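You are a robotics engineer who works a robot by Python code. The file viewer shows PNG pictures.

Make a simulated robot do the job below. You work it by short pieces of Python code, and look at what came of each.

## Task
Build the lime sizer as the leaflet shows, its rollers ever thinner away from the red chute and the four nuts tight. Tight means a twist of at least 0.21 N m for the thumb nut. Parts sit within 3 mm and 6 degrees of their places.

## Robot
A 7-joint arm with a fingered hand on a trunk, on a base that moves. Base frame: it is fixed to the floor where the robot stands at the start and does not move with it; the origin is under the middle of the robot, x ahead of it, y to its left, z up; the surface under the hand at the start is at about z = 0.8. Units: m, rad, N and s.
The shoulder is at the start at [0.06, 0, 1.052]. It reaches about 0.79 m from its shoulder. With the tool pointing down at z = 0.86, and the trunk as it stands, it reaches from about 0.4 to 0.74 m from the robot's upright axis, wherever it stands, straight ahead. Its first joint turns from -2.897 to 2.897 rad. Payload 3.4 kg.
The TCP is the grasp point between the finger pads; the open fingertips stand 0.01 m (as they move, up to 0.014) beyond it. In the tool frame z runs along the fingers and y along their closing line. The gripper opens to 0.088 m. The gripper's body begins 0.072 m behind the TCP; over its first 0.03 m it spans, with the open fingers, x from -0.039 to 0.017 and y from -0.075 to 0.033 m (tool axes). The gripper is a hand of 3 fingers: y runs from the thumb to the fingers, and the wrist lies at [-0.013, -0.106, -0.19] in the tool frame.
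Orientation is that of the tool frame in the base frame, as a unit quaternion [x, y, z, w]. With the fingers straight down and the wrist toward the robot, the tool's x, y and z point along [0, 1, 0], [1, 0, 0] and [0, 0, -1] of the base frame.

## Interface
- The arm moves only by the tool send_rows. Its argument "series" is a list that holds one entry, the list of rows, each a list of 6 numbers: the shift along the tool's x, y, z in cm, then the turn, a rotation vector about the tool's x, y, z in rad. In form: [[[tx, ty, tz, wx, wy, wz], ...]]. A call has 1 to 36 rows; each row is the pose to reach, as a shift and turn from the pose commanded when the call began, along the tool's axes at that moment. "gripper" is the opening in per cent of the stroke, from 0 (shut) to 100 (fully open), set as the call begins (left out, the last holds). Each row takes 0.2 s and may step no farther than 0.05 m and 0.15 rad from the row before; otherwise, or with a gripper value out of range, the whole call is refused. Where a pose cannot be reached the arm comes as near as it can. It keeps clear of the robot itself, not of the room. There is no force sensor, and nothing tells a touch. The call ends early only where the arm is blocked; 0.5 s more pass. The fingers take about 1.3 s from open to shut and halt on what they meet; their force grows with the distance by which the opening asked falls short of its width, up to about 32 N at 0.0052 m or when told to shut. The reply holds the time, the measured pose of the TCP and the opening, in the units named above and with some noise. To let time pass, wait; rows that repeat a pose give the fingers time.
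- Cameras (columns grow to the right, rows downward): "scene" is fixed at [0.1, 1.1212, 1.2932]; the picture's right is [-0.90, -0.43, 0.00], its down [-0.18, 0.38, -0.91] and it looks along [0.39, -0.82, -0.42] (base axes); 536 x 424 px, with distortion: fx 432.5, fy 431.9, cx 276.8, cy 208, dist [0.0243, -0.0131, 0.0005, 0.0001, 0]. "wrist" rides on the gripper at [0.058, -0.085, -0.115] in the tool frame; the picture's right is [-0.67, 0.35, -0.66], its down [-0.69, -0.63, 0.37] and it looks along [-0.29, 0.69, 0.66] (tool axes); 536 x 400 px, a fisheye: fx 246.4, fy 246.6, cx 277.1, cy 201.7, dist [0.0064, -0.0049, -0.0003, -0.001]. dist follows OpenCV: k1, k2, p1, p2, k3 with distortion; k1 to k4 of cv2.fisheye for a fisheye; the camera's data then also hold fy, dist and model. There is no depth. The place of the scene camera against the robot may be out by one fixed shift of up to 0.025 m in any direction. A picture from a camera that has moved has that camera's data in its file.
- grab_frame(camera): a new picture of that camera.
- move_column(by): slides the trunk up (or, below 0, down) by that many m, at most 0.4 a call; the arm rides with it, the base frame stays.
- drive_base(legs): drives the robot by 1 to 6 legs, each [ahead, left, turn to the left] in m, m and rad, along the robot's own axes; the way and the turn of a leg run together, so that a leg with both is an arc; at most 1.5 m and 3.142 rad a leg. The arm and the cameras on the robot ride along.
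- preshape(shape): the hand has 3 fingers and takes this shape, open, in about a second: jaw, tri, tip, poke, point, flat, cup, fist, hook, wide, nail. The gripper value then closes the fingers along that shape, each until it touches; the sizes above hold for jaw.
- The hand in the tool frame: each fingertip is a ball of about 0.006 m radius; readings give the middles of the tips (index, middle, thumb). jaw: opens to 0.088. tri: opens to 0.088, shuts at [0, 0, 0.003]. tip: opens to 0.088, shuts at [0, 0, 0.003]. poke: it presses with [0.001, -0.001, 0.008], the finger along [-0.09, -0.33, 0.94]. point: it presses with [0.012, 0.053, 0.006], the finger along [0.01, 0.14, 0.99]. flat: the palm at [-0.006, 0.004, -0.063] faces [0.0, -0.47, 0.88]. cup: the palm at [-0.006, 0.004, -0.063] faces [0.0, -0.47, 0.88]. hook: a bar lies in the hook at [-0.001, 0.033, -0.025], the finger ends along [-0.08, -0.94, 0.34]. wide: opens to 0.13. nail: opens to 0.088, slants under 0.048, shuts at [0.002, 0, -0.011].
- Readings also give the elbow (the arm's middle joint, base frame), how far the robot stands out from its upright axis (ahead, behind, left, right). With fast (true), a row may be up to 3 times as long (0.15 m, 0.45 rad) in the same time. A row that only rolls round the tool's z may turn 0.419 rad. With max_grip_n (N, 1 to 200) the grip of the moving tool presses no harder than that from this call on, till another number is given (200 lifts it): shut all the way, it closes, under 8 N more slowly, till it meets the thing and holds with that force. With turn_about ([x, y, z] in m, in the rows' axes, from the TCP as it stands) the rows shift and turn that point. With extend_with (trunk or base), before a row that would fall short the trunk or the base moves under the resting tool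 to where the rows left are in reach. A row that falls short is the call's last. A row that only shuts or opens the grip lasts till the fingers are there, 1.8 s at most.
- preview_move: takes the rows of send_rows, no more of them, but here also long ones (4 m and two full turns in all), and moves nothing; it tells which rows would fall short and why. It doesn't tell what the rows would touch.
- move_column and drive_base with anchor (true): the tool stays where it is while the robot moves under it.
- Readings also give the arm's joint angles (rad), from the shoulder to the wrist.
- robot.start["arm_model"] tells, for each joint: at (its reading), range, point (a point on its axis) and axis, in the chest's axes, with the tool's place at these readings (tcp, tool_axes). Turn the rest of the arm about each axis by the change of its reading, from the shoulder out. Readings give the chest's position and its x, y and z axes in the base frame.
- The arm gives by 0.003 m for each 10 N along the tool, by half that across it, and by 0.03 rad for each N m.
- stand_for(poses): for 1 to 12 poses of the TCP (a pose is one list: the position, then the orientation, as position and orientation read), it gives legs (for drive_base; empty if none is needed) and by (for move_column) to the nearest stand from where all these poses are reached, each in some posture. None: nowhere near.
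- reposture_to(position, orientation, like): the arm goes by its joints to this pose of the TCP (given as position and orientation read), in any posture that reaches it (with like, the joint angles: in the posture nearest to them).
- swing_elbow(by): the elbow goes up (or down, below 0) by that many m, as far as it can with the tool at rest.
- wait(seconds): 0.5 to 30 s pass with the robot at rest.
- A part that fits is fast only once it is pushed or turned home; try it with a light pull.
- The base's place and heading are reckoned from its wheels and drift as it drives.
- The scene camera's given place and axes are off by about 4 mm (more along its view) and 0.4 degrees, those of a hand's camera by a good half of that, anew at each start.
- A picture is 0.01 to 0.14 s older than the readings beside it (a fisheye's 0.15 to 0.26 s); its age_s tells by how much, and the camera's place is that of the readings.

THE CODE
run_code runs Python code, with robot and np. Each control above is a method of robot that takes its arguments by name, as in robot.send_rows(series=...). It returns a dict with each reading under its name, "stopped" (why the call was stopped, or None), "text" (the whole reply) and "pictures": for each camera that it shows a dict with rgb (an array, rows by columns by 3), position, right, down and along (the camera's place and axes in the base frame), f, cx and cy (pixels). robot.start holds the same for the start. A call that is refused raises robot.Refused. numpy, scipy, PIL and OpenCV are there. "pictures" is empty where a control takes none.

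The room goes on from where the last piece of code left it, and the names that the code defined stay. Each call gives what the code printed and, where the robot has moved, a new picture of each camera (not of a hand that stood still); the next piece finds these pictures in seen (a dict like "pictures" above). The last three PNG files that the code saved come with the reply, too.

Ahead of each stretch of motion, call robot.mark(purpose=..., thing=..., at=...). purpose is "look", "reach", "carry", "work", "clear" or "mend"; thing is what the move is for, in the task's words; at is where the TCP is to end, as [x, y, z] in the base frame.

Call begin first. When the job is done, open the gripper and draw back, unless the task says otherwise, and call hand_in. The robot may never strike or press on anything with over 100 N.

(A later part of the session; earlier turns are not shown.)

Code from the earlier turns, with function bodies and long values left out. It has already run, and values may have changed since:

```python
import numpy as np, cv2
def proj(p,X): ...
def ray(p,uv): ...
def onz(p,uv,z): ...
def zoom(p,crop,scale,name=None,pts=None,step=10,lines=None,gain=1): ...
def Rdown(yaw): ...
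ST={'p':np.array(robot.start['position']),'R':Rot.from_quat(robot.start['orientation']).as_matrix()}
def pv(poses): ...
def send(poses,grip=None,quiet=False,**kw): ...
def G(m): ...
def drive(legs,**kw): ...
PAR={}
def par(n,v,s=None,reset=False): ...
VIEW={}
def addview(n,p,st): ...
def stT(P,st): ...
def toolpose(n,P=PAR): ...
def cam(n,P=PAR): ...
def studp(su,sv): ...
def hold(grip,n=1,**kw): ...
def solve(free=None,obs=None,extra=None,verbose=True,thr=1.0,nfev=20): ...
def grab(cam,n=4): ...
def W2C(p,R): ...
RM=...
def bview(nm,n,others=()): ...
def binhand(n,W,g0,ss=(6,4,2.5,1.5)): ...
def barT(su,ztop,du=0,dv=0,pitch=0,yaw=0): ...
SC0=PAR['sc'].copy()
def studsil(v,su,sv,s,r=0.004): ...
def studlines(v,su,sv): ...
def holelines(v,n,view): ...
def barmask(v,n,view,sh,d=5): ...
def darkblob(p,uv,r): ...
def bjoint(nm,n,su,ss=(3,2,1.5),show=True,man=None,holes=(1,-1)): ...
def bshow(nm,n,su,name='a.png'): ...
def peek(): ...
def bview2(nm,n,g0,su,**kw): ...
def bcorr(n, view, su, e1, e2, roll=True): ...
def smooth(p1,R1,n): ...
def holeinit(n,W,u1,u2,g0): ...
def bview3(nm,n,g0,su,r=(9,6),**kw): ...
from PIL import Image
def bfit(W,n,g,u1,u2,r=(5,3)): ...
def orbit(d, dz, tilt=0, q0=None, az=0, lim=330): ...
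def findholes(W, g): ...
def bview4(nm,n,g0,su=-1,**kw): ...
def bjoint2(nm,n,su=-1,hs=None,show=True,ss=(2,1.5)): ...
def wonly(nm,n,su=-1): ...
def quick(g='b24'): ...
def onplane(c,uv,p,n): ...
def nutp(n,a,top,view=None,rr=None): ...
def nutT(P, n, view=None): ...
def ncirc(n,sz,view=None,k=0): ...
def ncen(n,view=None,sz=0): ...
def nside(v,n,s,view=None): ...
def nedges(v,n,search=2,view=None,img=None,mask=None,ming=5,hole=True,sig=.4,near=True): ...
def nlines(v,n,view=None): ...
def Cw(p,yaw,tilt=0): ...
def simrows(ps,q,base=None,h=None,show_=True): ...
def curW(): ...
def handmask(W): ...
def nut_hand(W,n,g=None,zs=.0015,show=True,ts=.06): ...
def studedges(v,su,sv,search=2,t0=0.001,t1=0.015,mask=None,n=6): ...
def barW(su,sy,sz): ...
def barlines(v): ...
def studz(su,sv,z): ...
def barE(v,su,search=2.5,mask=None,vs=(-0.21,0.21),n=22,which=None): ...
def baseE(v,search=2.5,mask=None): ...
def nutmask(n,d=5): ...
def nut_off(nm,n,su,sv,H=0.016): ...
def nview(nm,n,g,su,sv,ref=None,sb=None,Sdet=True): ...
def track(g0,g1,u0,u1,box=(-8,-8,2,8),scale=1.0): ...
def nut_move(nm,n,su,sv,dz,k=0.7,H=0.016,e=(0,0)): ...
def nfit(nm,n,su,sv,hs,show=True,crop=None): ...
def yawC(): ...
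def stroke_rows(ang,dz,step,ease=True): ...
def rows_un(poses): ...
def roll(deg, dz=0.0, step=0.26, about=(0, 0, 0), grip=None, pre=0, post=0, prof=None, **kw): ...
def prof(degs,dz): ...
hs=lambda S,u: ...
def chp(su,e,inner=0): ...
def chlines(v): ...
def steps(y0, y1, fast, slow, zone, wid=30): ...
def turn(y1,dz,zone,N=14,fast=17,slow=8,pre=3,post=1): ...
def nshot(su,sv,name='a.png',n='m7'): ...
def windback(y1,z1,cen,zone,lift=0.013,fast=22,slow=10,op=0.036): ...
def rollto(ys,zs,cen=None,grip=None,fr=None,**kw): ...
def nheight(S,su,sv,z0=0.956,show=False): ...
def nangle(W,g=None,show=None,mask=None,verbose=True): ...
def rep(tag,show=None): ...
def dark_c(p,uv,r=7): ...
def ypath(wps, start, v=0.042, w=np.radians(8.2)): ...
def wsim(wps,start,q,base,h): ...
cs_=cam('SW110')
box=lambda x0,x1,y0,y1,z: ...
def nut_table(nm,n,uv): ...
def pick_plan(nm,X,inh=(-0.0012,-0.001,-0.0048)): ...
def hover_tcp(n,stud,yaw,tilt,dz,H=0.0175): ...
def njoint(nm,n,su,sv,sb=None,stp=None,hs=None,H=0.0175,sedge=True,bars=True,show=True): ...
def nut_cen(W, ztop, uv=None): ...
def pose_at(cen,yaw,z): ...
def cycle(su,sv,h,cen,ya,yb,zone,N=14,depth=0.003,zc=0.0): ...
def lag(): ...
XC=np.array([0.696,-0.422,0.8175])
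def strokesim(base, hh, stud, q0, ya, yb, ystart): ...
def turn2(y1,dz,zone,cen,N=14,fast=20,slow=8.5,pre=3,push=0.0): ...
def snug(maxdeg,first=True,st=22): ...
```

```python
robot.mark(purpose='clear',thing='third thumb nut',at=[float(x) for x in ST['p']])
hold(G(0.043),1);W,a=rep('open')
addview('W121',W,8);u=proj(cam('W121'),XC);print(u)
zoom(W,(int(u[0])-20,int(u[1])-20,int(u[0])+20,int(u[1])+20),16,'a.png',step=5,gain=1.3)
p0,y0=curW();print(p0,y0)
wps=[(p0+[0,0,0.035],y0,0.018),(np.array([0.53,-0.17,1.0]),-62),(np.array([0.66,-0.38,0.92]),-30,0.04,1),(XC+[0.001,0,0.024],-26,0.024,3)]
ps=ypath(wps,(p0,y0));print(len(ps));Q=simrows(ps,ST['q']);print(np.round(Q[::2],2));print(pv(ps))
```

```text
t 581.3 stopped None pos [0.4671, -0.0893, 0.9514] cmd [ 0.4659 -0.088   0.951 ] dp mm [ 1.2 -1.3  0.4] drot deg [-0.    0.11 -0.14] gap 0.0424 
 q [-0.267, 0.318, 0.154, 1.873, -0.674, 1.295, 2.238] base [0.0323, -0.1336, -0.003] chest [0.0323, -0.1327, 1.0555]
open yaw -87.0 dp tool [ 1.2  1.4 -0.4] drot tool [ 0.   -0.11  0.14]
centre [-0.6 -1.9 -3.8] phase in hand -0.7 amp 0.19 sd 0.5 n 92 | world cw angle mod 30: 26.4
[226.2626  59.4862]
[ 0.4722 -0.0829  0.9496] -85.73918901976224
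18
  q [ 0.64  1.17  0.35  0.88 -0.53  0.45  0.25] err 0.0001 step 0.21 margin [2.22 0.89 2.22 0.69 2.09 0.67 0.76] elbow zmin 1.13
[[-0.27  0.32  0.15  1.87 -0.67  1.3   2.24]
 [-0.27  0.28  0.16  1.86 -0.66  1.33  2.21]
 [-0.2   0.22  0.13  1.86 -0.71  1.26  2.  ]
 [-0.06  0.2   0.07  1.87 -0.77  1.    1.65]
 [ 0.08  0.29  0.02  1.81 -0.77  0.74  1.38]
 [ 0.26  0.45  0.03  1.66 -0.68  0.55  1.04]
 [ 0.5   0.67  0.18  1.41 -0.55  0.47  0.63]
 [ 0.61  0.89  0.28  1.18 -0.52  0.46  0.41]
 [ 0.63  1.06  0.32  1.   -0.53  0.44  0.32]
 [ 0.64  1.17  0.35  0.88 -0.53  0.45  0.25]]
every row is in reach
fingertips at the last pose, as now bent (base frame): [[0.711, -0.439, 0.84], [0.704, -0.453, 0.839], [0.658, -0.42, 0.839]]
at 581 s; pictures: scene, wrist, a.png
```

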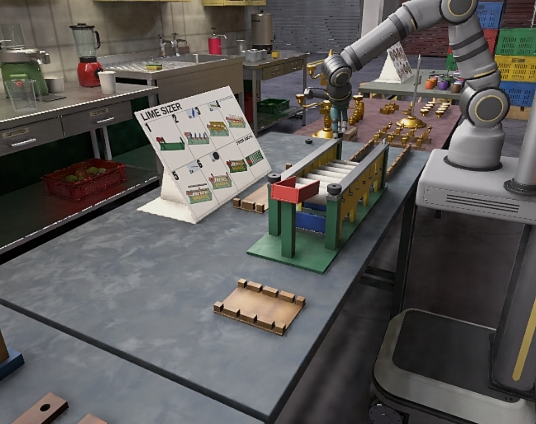

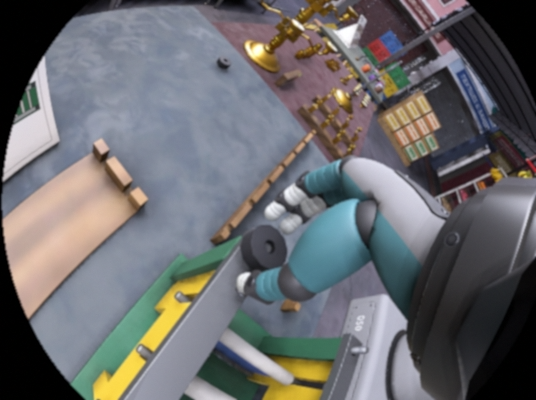

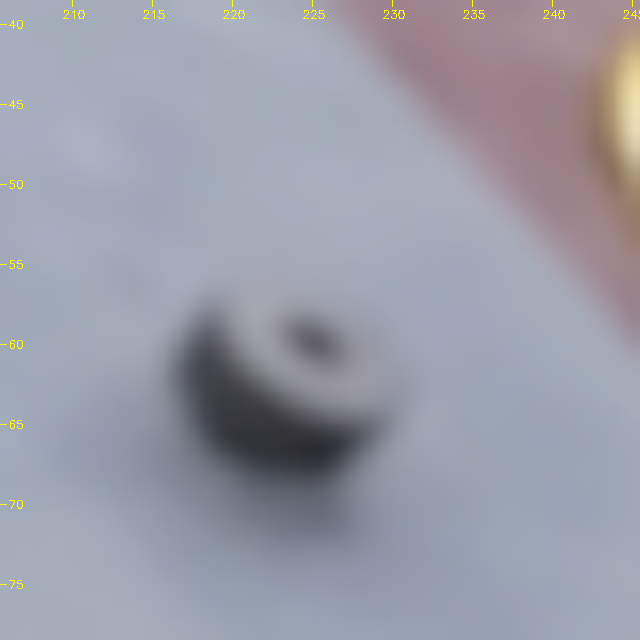

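```python
c=cam('W121');print(onz(c,np.array([225.0,59.8]),0.8175),onz(c,np.array([262.,57]),0.805),onz(cs_,np.array([323.,134]),0.805))
for X in([0.75,-0.45,0.9],[0.70,-0.47,0.95],[0.6,-0.42,1.05]):print(proj(cs_,np.array(X)),proj(c,np.array(X)))
Image.fromarray(np.hstack([zoom(W,(210,0,380,120),6,None,step=10),zoom(grab('scene',4),(285,40,385,160),6,None,step=10)])).save('a.png')
```

```text
[ 0.6959 -0.4175  0.8175] [ 0.6892 -0.59    0.805 ] [ 0.6809 -0.5488  0.805 ]
[298.9454 114.6722] [241.1343  13.2735]
[313.0142 102.0242] [278.2675  12.247 ]
[334.8119  78.9108] [348.3256  13.4217]
at 581 s; pictures: a.png
```

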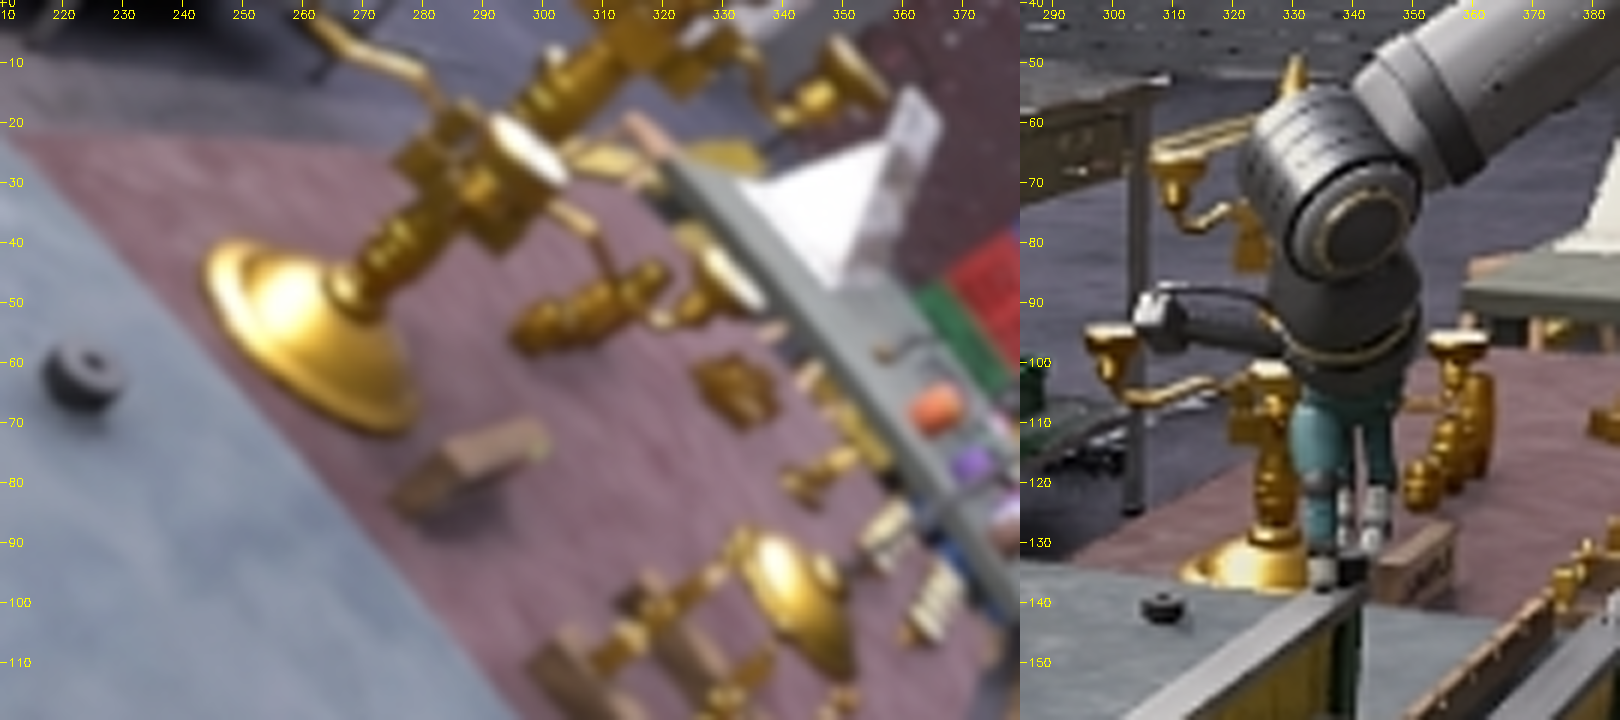

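```python
def tri2(c1,u1,c2,u2):
    A=np.zeros((3,3));b=np.zeros(3);L=[]
    for c_,u_ in((c1,u1),(c2,u2)):
        d=ray(c_,np.array(u_,float));d=d/np.linalg.norm(d);M=np.eye(3)-np.outer(d,d);A+=M;b+=M@c_['position'];L.append((M,c_['position']))
    X=np.linalg.solve(A,b);return X,[round(float(np.linalg.norm(M@(X-o))),4) for M,o in L]
print('cup toward us',tri2(c,(298,25),cs_,(326,101.3)))
print('cup right',tri2(c,(332,46),cs_,(357.5,96.5)))
print('stem foot',tri2(c,(267.5,48),cs_,(327,128.5)))
print('upper cup',tri2(c,(353,11),cs_,(349,66)))
for k in('W115',):
    print(k,[np.round(proj(cam(k),np.array(X))) for X in([0.68,-0.59,0.82],[0.65,-0.47,0.94])])
for k in VIEW:
    if k.startswith('W') and VIEW[k]['p']['model']=='fisheye':
        try:
            cc=cam(k);u=proj(cc,np.array([0.66,-0.5,0.94]))
            if 40<u[0]<400 and 20<u[1]<380 and np.linalg.norm(cc['position']-[0.66,-0.5,0.94])<0.5:print(k,np.round(u),np.round(cc['position'],2))
        except Exception as e:pass
```

```text
cup toward us (array([ 0.6734, -0.5471,  0.9421]), [0.0012, 0.0012])
cup right (array([ 0.6159, -0.8055,  0.9217]), [0.0017, 0.0017])
stem foot (array([ 0.7397, -0.7584,  0.7703]), [0.004, 0.004])
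upper cup (array([ 0.66  , -0.7889,  1.051 ]), [0.001, 0.001])
W115 [array([421., 391.]), array([485., 413.])]
W110 [354. 344.] [ 0.56 -0.2   1.14]
at 581 s; pictures: none, as the robot has not moved
```

```python
cc=cam('W110');ds=[]
L=[np.array([proj(cc,cs_['position']+t*ray(cs_,np.array([326,101.3]))/np.linalg.norm(ray(cs_,np.array([326,101.3])))) for t in np.arange(1.65,2.0,0.05)])]
print(L[0].round(),[np.round(cs_['position']+t*ray(cs_,np.array([326,101.3]))/np.linalg.norm(ray(cs_,np.array([326,101.3]))),3) for t in (1.65,1.8,1.95)])
zoom(VIEW['W110']['p'],(290,280,450,400),8,'a.png',step=10,lines=L)
```

```text
[[325. 349.]
 [344. 348.]
 [358. 346.]
 [369. 345.]
 [378. 344.]
 [385. 343.]
 [390. 342.]
 [395. 341.]] [array([ 0.623, -0.401,  0.972]), array([ 0.671, -0.54 ,  0.943]), array([ 0.719, -0.679,  0.913])]
at 581 s; pictures: a.png
```

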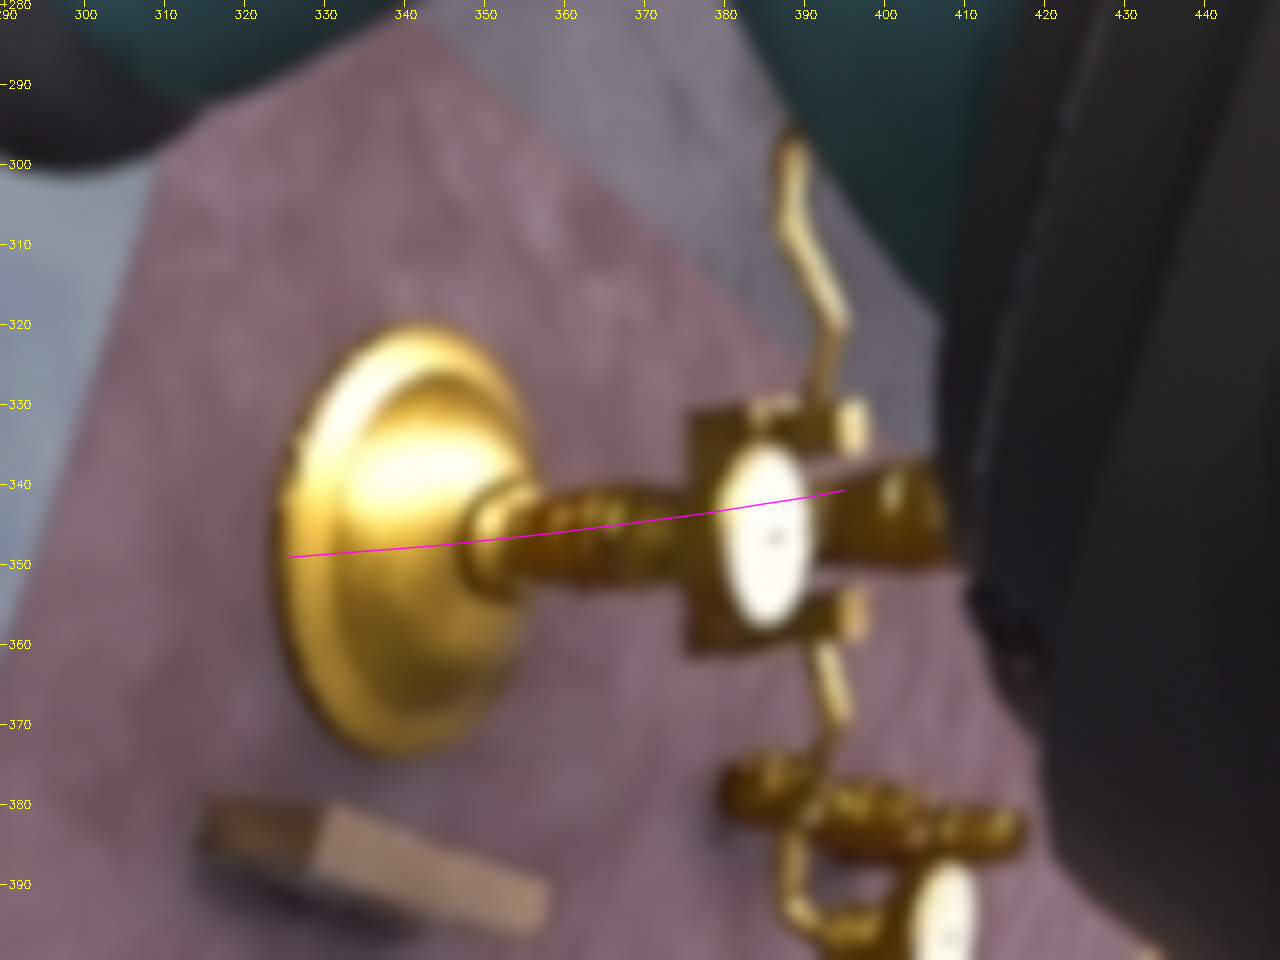

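```python
XC=np.array([0.696,-0.4198,0.8175])
wps=[(p0+[0,0,0.035],y0,0.018),(np.array([0.53,-0.17,1.0]),-62),(np.array([0.66,-0.38,0.92]),-30,0.04,1),(XC+[0.001,0,0.026],-26,0.024,2)]
ps=ypath(wps,(p0,y0));t=pv(ps+[Cw(XC+[0,0,-0.006],-26,2)]);print(t)
if t.startswith('every'):
    robot.mark(purpose='reach',thing='fourth thumb nut',at=[float(x) for x in ps[-1][0]])
    send(ps)
    W=grab('wrist',8);S=grab('scene',10);addview('W122',W,8)
    print('nut3 height',nheight(S,1,-1,0.954))
    u=proj(cam('W122'),XC);print(u)
    zoom(W,(190,190,330,330),6,'a.png',step=10,gain=1.4)
```

```text
every row is in reach
fingertips at the last pose, as now bent (base frame): [[0.71, -0.437, 0.809], [0.703, -0.451, 0.809], [0.657, -0.417, 0.809]]
t 586.1 stopped None pos [0.6865, -0.4301, 0.842] cmd [ 0.6832 -0.4298  0.8449] dp mm [ 3.3 -0.3 -2.9] drot deg [ 0.2  -0.14 -0.16] gap 0.0428 
 q [0.621, 1.194, 0.333, 0.827, -0.489, 0.489, 0.227] base [0.0323, -0.1335, -0.003] chest [0.0328, -0.1341, 1.0562]
nut3 height 2.500981868408747
[246.389  260.3354]
at 586 s; pictures: scene, wrist, a.png
```

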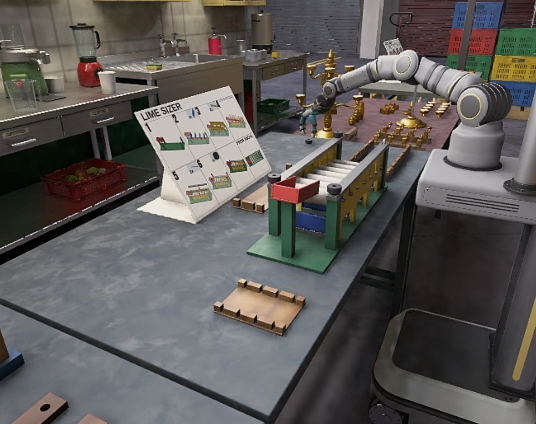

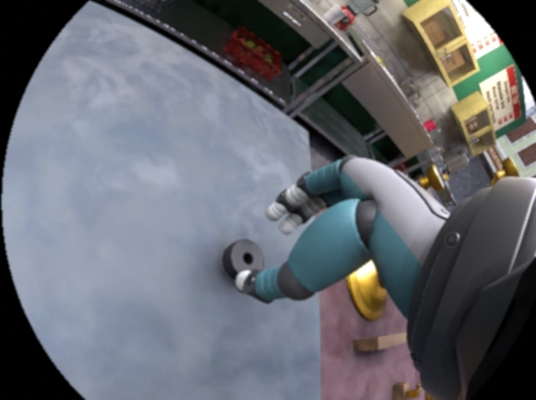

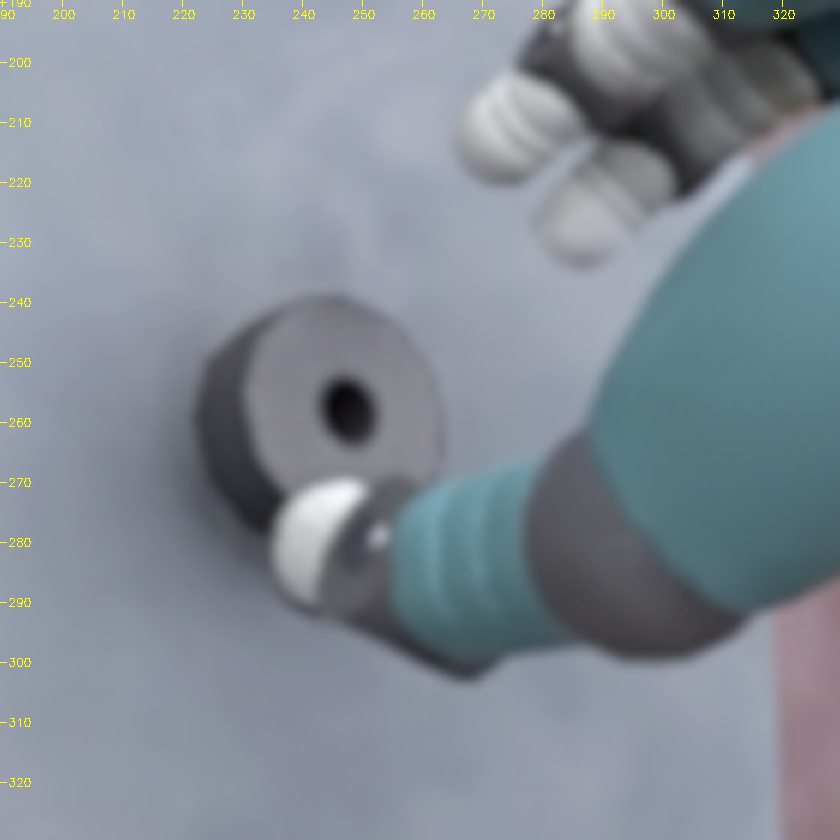

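```python
X=nut_table('W122','nc',(247.7,258.3));pp=pick_plan('W122',X,inh=(0.0003,-0.001,-0.0048));pp=pp+[0,0,0.002];print(pp,ST['p'],pp-ST['p'])
robot.mark(purpose='reach',thing='fourth thumb nut',at=[float(x) for x in pp])
p0=ST['p'].copy();R0=ST['R']
if np.linalg.norm((pp-p0)[:2])<0.008 and pp[2]>0.813:
    send([(np.r_[p0[:2]+f*(pp[:2]-p0[:2]),p0[2]+g*(pp[2]-p0[2])],R0) for f,g in((.6,.2),(1,.55),(1,.85),(1,1))])
    W=grab('wrist',6);nut_hand(W,'m21',g=np.array([-0.0005,-0.001,-0.0048,0,0,0]),ts=.02)
```

```text
rms 0.303
nc [ 0.6981 -0.421   0.8174] tool [ 0.7007 -0.4187  0.8406] in tool mm [-3.3 -2.2 23.2]
[ 0.6838 -0.433   0.8169] [ 0.6832 -0.4298  0.8449] [ 0.0005 -0.0032 -0.028 ]
t 587.2 stopped None pos [0.6864, -0.4312, 0.8156] cmd [ 0.6838 -0.433   0.8169] dp mm [ 2.6  1.8 -1.3] drot deg [ 0.2  -0.13 -0.06] gap 0.0428 
 q [0.614, 1.253, 0.321, 0.799, -0.49, 0.454, 0.225] base [0.0323, -0.1335, -0.003] chest [0.0329, -0.1342, 1.0562]
rms 0.54
m21 [-1.4 -2.3 -1.1] [1.5 0.9] sd [0.4 0.7 0.9] [0.9 0.8] bottom [-1.2 -2.6 10.4]
at 587 s; pictures: scene, wrist, a.png
```

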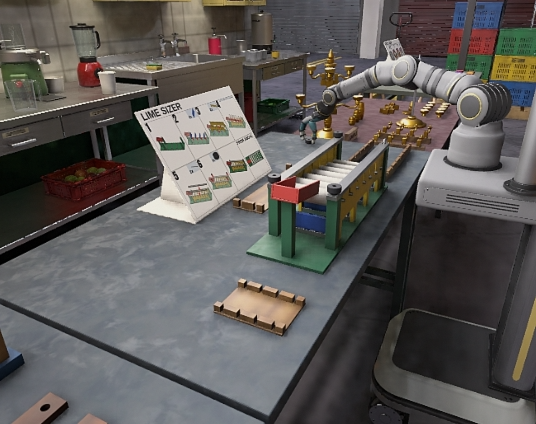

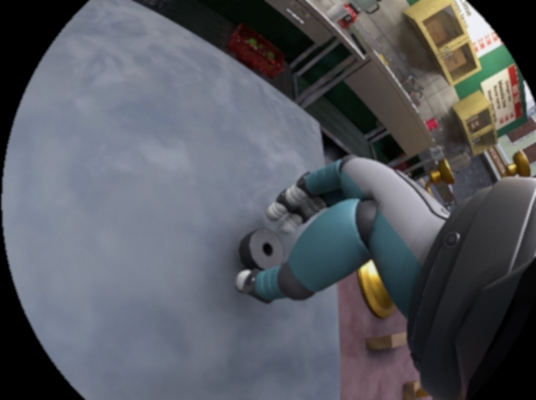

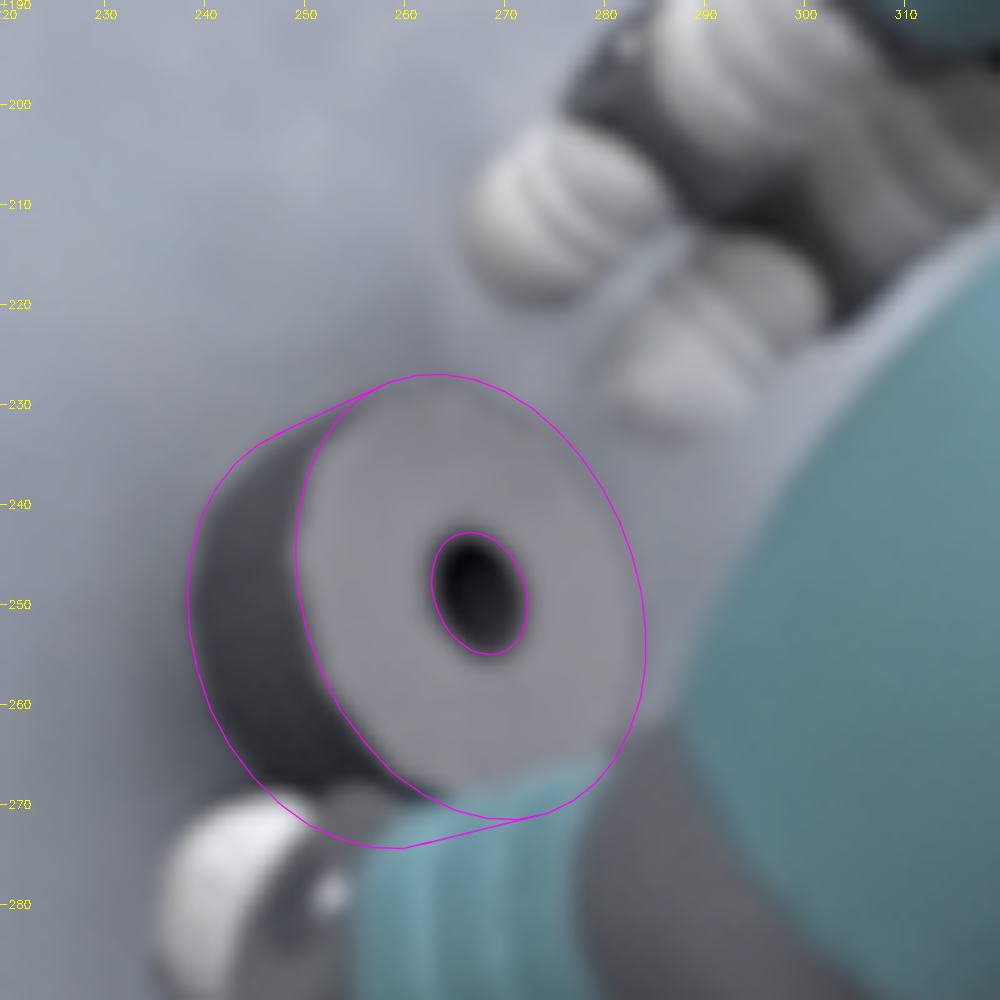

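```python
p=ST['p']+ST['R']@np.array([-0.0003,-0.0015,0.0018])
send([(p,ST['R'])]*2,0,max_grip_n=13);print(ST['r']['fingertips'])
W=grab('wrist',8);nut_hand(W,'m21',g=np.array([-0.0012,-0.001,-0.0045,0,0,0]))
s4=studp(-1,-1)(PAR);R_,o=stT(PAR,8);bw=R_@np.array([0.0323,-0.1335,0])+o;print('base world',bw,PAR['st8'][2]-0.003)
for base in((-0.10,-0.135,0.019),(-0.105,-0.135,0.019),(-0.115,-0.135,0.019)):
    print(base,np.linalg.norm(s4[:2]-[base[0]+0.06,base[1]]))
    q=wsim([(s4+[0,0,0.03],50)],(np.array([0.45,-0.2,1.0]),0),np.array([0,0.4,0,1.8,0,0.3,0.]),base,1.056)
    Q=strokesim(base,1.056,s4,q,180,-158,50)
```

```text
t 588.1 stopped None pos [0.6846, -0.4316, 0.8145] cmd [ 0.6824 -0.4326  0.815 ] dp mm [ 2.2  1.  -0.5] drot deg [ 0.11 -0.2  -0.16] gap 0.022 
 q [0.618, 1.246, 0.318, 0.815, -0.49, 0.443, 0.229] base [0.0323, -0.1335, -0.003] chest [0.0328, -0.1342, 1.0562]
[[0.0047, 0.0165, 0.0038], [-0.0092, 0.0157, 0.0037], [0.0001, -0.0217, 0.0031]]
rms 0.355
m21 [-1.1 -0.4 -3.3] [ 1.  -0.1] sd [0.4 0.7 1. ] [1.1 0.9] bottom [-1.1 -0.6  8.2]
base world [ 0.0397 -0.1379 -0.0014] 0.019005302850445497
(-0.1, -0.135, 0.019) 0.37611972604198357
  q [ 0.61  0.01  0.49  2.15  0.8   0.75 -1.51] err 0.0001 step 0.40 margin [2.24 1.48 2.07 0.41 2.06 1.25 1.49] elbow zmin 1.30
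  q [ 2.18 -1.09  1.83  1.39  0.61  1.91  2.37] err 0.0001 step 0.37 margin [0.68 0.25 0.74 0.2  1.97 0.02 0.18] elbow zmin 1.14
   max step at yaw 6.0 0.37
(-0.105, -0.135, 0.019) 0.3810610743791909
  q [ 0.63  0.03  0.51  2.13  0.79  0.75 -1.5 ] err 0.0001 step 0.39 margin [2.23 1.5  2.05 0.43 2.08 1.26 1.5 ] elbow zmin 1.30
  q [ 2.23 -1.01  1.95  1.36  0.52  1.88  2.45] err 0.0001 step 0.39 margin [0.63 0.31 0.61 0.22 1.99 0.04 0.19] elbow zmin 1.16
   max step at yaw 0.0 0.39
(-0.115, -0.135, 0.019) 0.390948245405036
  q [ 0.66  0.08  0.56  2.09  0.75  0.74 -1.47] err 0.0001 step 0.38 margin [2.2  1.54 2.01 0.48 2.11 1.27 1.53] elbow zmin 1.30
  q [-0.17  0.69  0.05  1.29 -0.14  1.8   2.98] err 0.0001 step 0.48 margin [1.93 1.29 1.35 0.25 1.77 0.16 0.  ] elbow zmin 1.23
   max step at yaw 10.0 0.48
at 588 s; pictures: scene, wrist, a.png
```

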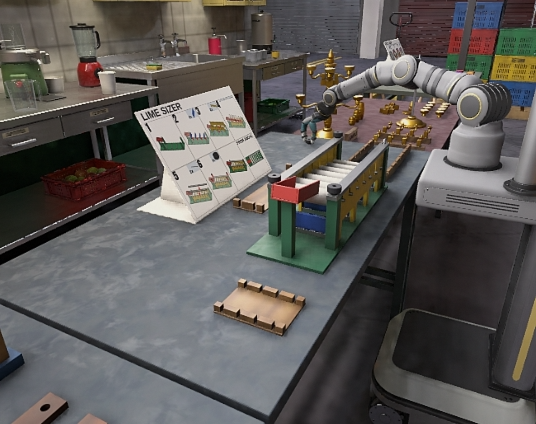

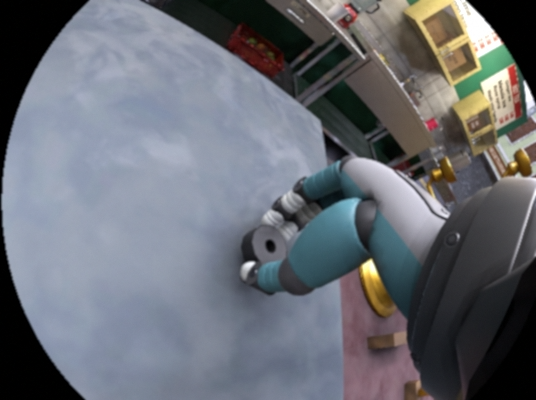

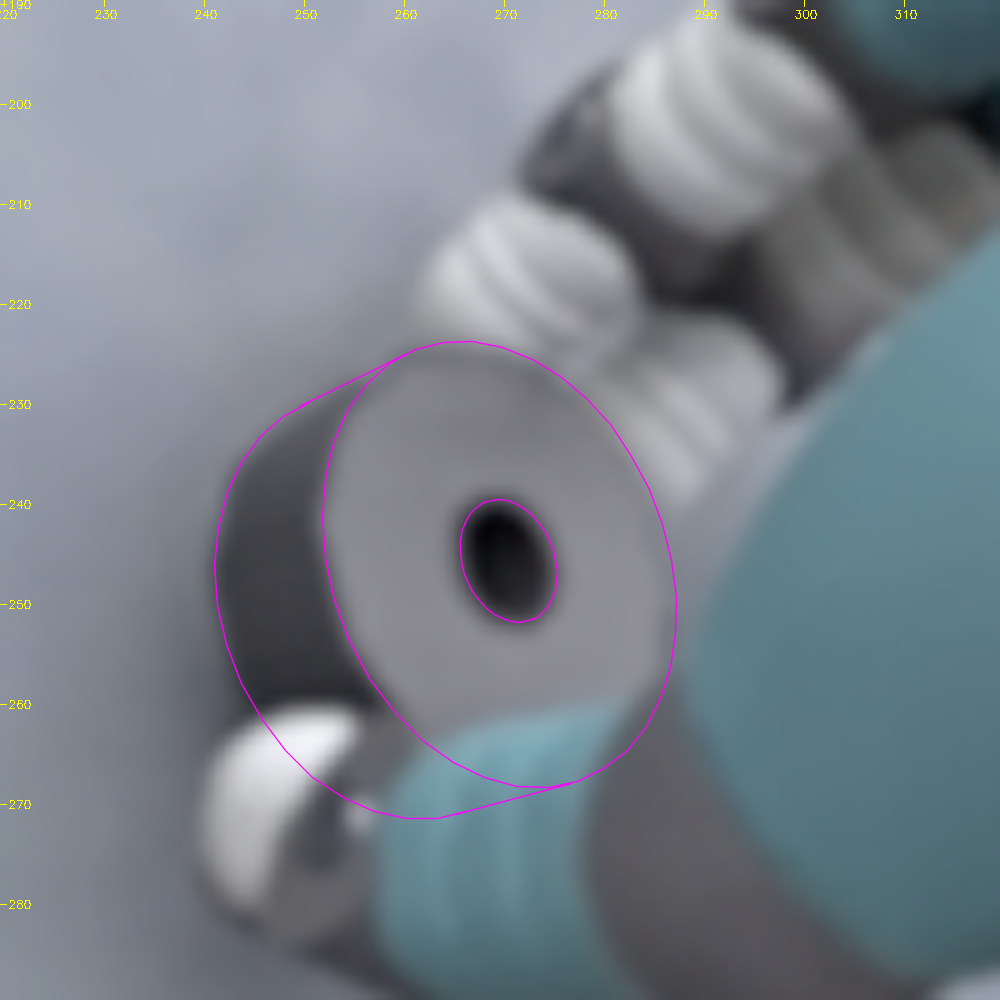

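```python
p0,y0=curW();hd=0.019;dB=-0.142*np.array([np.cos(hd),np.sin(hd),0])
T=hover_tcp('m21',s4,50,0,0.028);pre=T-dB;print(T,pre)
wps=[(p0+[0,0,0.03],y0,0.016,2),(np.array([0.665,-0.385,0.92]),-20,0.035,1),(np.array([0.56,-0.22,1.015]),10),(np.array([0.49,-0.10,1.005]),42),(pre,50,0.025)]
ps=ypath(wps,(p0,y0,2));print(len(ps));Q=simrows(ps,ST['q']);t=pv(ps);print(t)
if t.startswith('every'):
    robot.mark(purpose='carry',thing='fourth thumb nut',at=[float(x) for x in W2C(T,Rdown(50))[0]])
    r=send(ps);print(ST['r']['fingertips'])
    if not r['stopped'] and ST['r']['finger_gap']>0.015:
        drive([[-0.142,0.0,0.0]])
        par('st10',PAR['st8'].copy(),[.01,.01,.02,.002],reset=True);ST['st']=10
    W=grab('wrist',8);S=grab('scene',10);nut_hand(W,'m22',g=PAR['m21'],show=False);addview('W123',W,ST['st'])
    L=barlines('W123')+studlines('W123',1,-1)+studlines('W123',-1,-1)+studlines('W123',-1,1)
    zoom(W,(100,0,400,310),4,'a.png',step=20,lines=L)
    zoom(W,(210,225,300,295),12,'b.png',step=5,lines=L+nlines('tool','m22'),gain=1.1)
```

```text
[ 0.3313 -0.0759  0.9934] [ 0.4733 -0.0732  0.9934]
17
  q [ 1.6   0.44  1.68  2.13  0.06  0.61 -0.9 ] err 0.0001 step 0.17 margin [1.23 0.81 0.88 0.44 2.37 1.39 2.1 ] elbow zmin 1.11
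every row is in reach
fingertips at the last pose, as now bent (base frame): [[0.475, -0.064, 0.991], [0.485, -0.073, 0.991], [0.453, -0.096, 0.992]]
t 592.5 stopped None pos [0.467, -0.0799, 0.9956] cmd [ 0.4672 -0.0784  0.9948] dp mm [-0.2 -1.5  0.8] drot deg [0.25 0.03 0.04] gap 0.0218 
 q [1.573, 0.534, 1.689, 2.119, -0.098, 0.625, -0.782] base [0.0323, -0.1335, -0.003] chest [0.0319, -0.1343, 1.0554]
[[0.0052, 0.014, 0.0027], [-0.0091, 0.0153, 0.0028], [-0.0009, -0.0192, 0.0019]]
t 593.7 stopped None pos [0.3224, -0.0826, 0.9973] cmd [ 0.3224 -0.0826  0.9973] dp mm [0. 0. 0.] drot deg [0. 0. 0.] gap 0.0218 
 q [1.564, 0.534, 1.681, 2.115, -0.098, 0.625, -0.784] base [-0.1095, -0.131, -0.012] chest [-0.1139, -0.1331, 1.0566]
rms 0.438
m22 [-2.4 -0.7 -2.8] [0.1 2.2] sd [0.5 0.7 1. ] [1.2 0.9] bottom [-2.  -0.7  8.7]
at 594 s; pictures: scene, wrist, a.png, b.png
```

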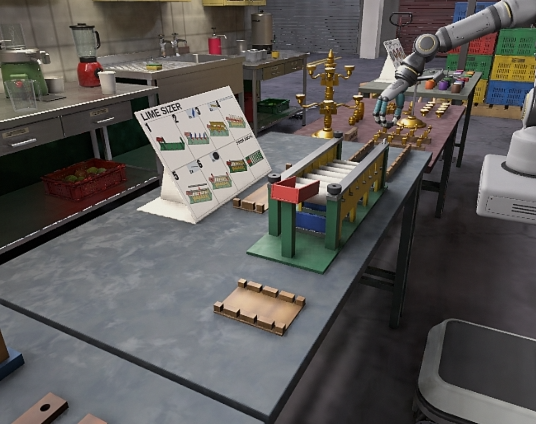

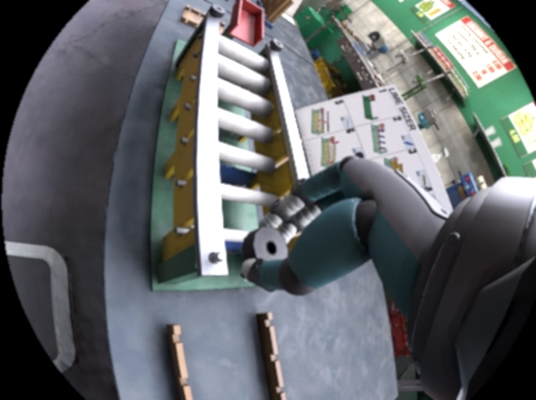

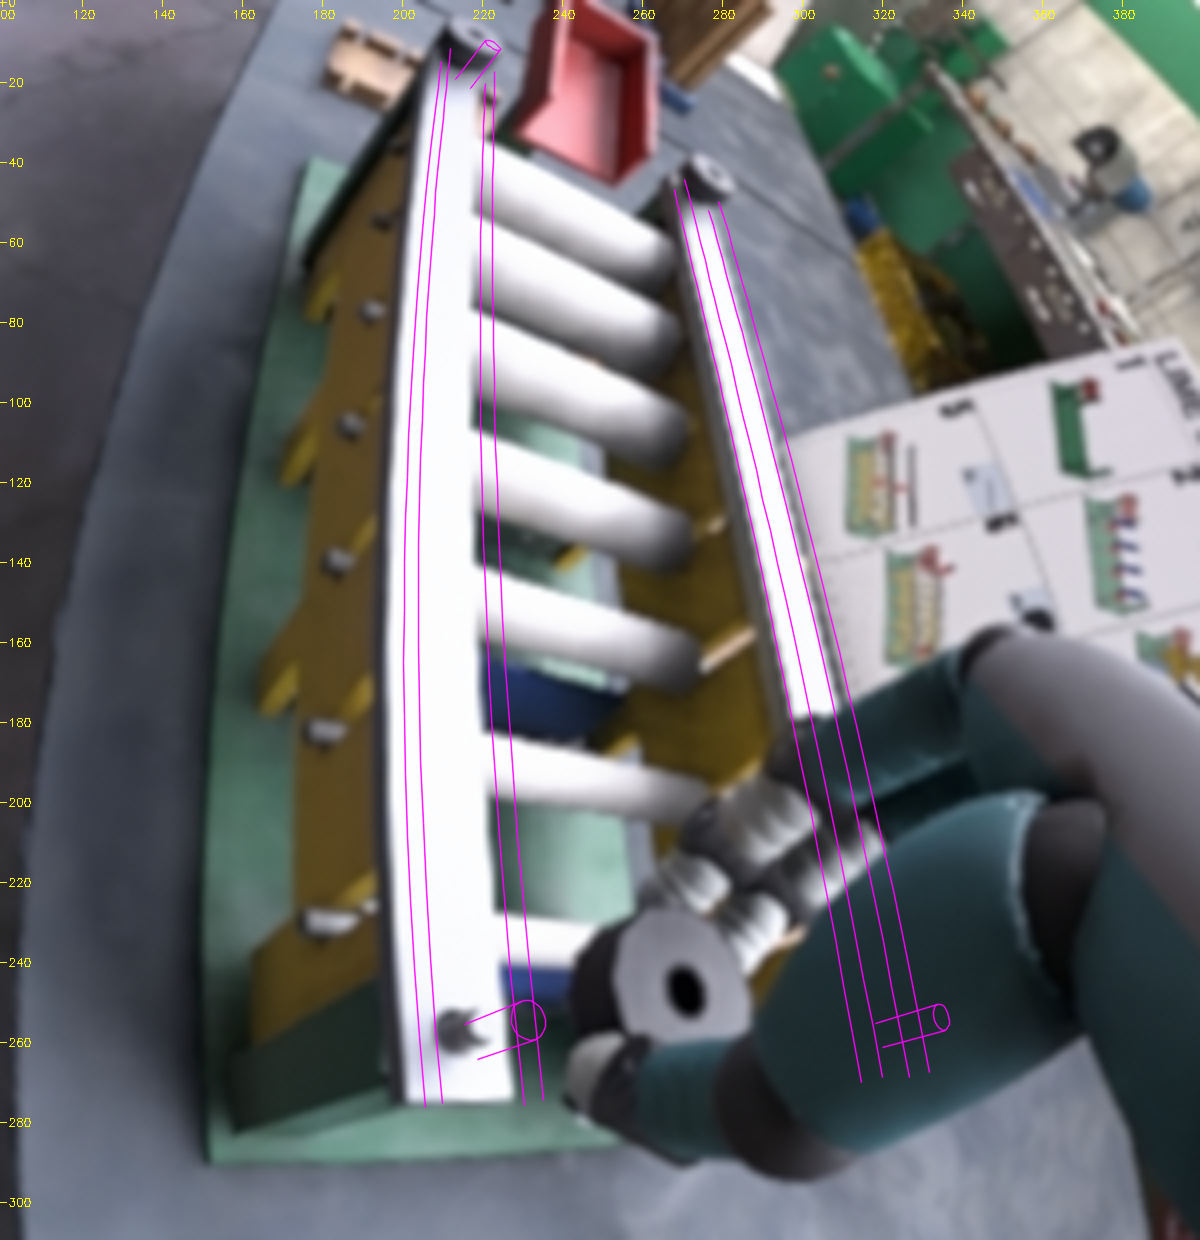

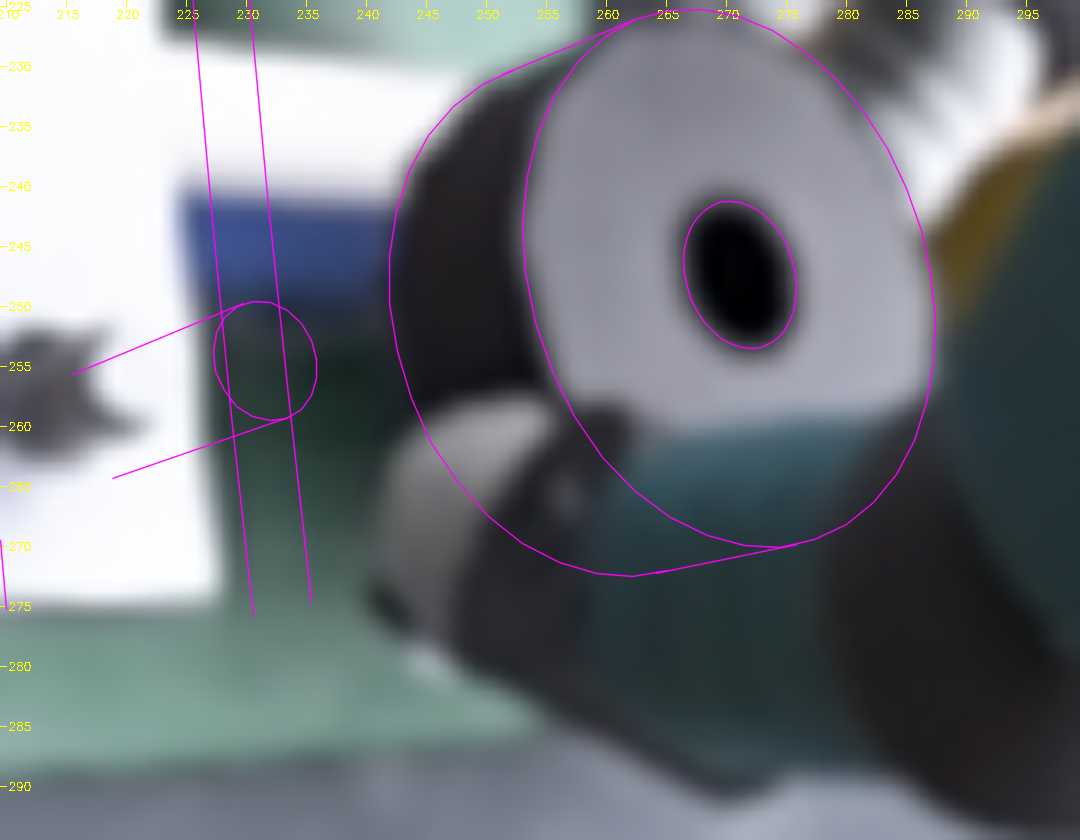

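```python
W=grab('wrist',8);S=grab('scene',10);addview('W123',W,10);nm='W123';print(toolpose(nm)[0],curW())
Image.fromarray(np.hstack([zoom(W,(195,235,245,285),12,None,step=5),zoom(W,(195,0,245,50),12,None,step=5),zoom(W,(255,25,305,75),12,None,step=5)])).save('a.png')
```

```text
[ 0.3299 -0.0803  0.9957] (array([ 0.3286, -0.0806,  0.9959]), np.float64(49.531545284836625))
at 594 s; pictures: a.png
```

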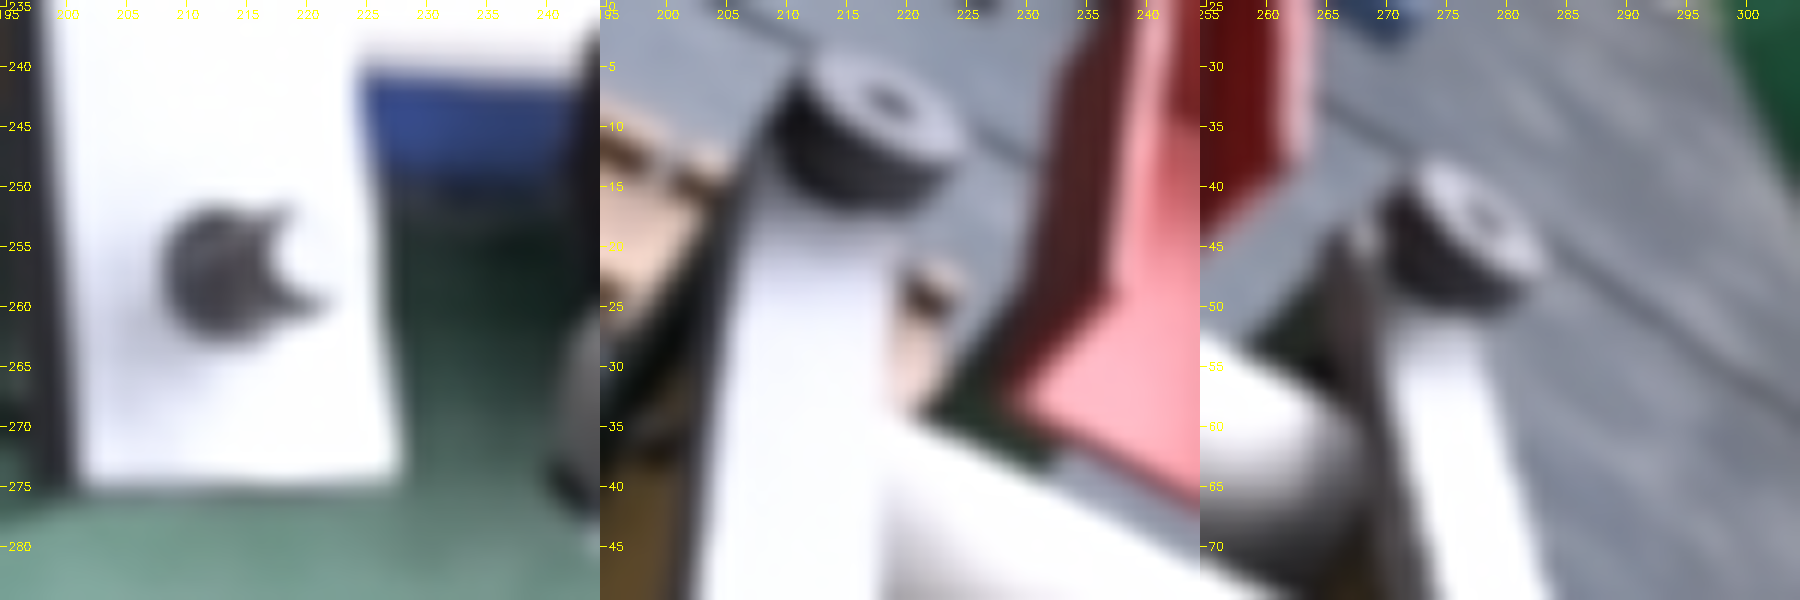

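```python
base=[(nm,studp(-1,-1),np.array([221.5,255.6]),.6,'st'),(nm,studz(-1,-1,0.9348),np.array([213.0,257.4]),.5,'sb'),(nm,studz(-1,1,0.9535),np.array([218.3,8.0]),.6,'n2'),(nm,studz(1,1,0.9535),np.array([278.0,42.4]),.6,'n1')]
solve(['st10','v_'+nm],base,[],verbose=True)
for s_ in(2.5,1.5):solve(['st10','v_'+nm],base+barE(nm,1,s_,RM)+barE(nm,-1,s_,RM)+baseE(nm,s_,RM),[],verbose=s_==1.5)
print(PAR['st10'],PAR['st8'],PAR['v_'+nm])
L=barlines(nm)+studlines(nm,1,1)+studlines(nm,-1,-1)+studlines(nm,-1,1)
nut_hand(W,'m22',g=PAR['m21'],show=False);addview('SW123',S,10);PAR['sc']=SC0.copy()
u,v=proj(cam('SW123'),s4).astype(int)
Image.fromarray(np.hstack([zoom(W,(195,235,245,285),15,None,step=5,lines=L),zoom(S,(u-15,v-23,u+15,v+7),25,None,step=5,lines=nlines('SW123','m22',nm)+studlines('SW123',-1,-1),gain=1.3)])).save('a.png')
nut_off(nm,'m22',-1,-1,0.0175)
```

```text
rms 0.631
   W123 st [221.5 255.6] [ 0.7 -1.4]
rms 0.458
   W123 st [221.5 255.6] [ 1.3 -1.4]
[ 0.0102  0.0033  0.0187 -0.0013] [ 0.0015  0.0041  0.022  -0.0014] [ 0.     -0.      0.      0.0003 -0.0003 -0.0001]
rms 0.433
m22 [-2.4 -0.7 -2.8] [0.1 2.2] sd [0.5 0.7 1. ] [1.2 0.9] bottom [-2.  -0.7  8.7]
nut bottom vs stud top (u,v,z) mm [ 7.27 -4.94 29.87] tilt [-1.5  1.6]
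at 594 s; pictures: a.png
```

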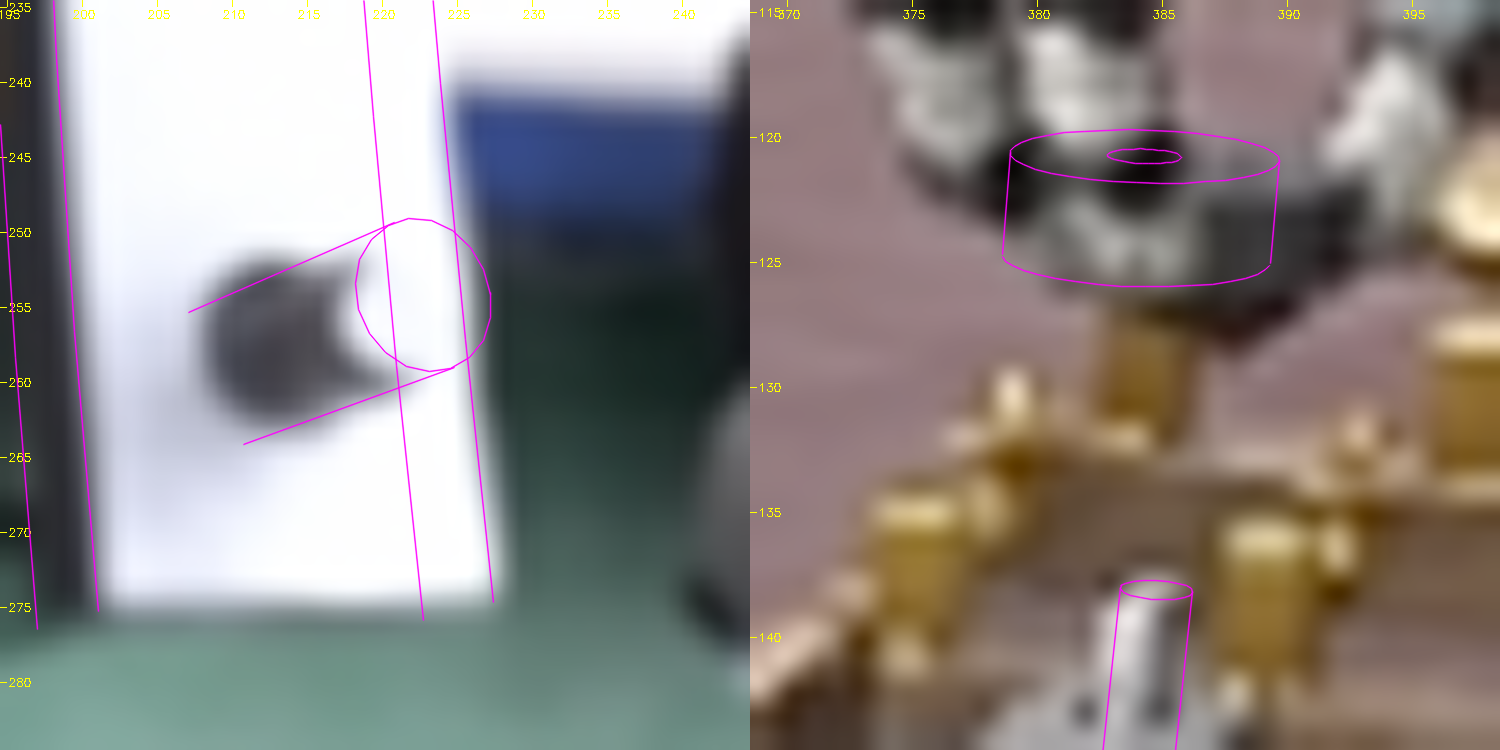

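```python
par('st10',PAR['st8'].copy(),[.01,.01,.02,.002],reset=True);del VIEW['W123'],VIEW['SW123']
p1=ST['p']+np.array([0,0.003,-0.014])
robot.mark(purpose='carry',thing='fourth thumb nut',at=[float(x) for x in p1])
send(smooth(p1,ST['R'],3))
W=grab('wrist',8);S=grab('scene',10);addview('W124',W,10);nm='W124';addview('SW124',S,10);nut_hand(W,'m22',g=PAR['m21'],show=False)
L=barlines(nm)+studlines(nm,1,1)+studlines(nm,-1,-1)+studlines(nm,-1,1)
Image.fromarray(np.hstack([zoom(W,(210,230,260,280),12,None,step=5,lines=L),zoom(W,(200,0,250,50),12,None,step=5),zoom(W,(260,15,310,65),12,None,step=5)])).save('a.png')
zoom(S,(u-15,v-23,u+15,v+7),25,'b.png',step=5,lines=nlines('SW124','m22',nm)+studlines('SW124',-1,-1),gain=1.3);nut_off(nm,'m22',-1,-1,0.0175)
```

```text
t 594.9 stopped None pos [0.3236, -0.0793, 0.9823] cmd [ 0.3224 -0.0796  0.9833] dp mm [ 1.2  0.3 -1. ] drot deg [0.12 0.32 0.15] gap 0.0218 
 q [1.531, 0.538, 1.641, 2.142, -0.105, 0.581, -0.787] base [-0.1096, -0.131, -0.012] chest [-0.1107, -0.133, 1.0565]
rms 0.372
m22 [-2.4 -0.8 -2.9] [0.3 2. ] sd [0.5 0.7 1. ] [1.2 0.9] bottom [-2.  -0.8  8.6]
nut bottom vs stud top (u,v,z) mm [-0.47 -2.52 14.7 ] tilt [-1.7  1.2]
at 595 s; pictures: scene, wrist, a.png, b.png
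```

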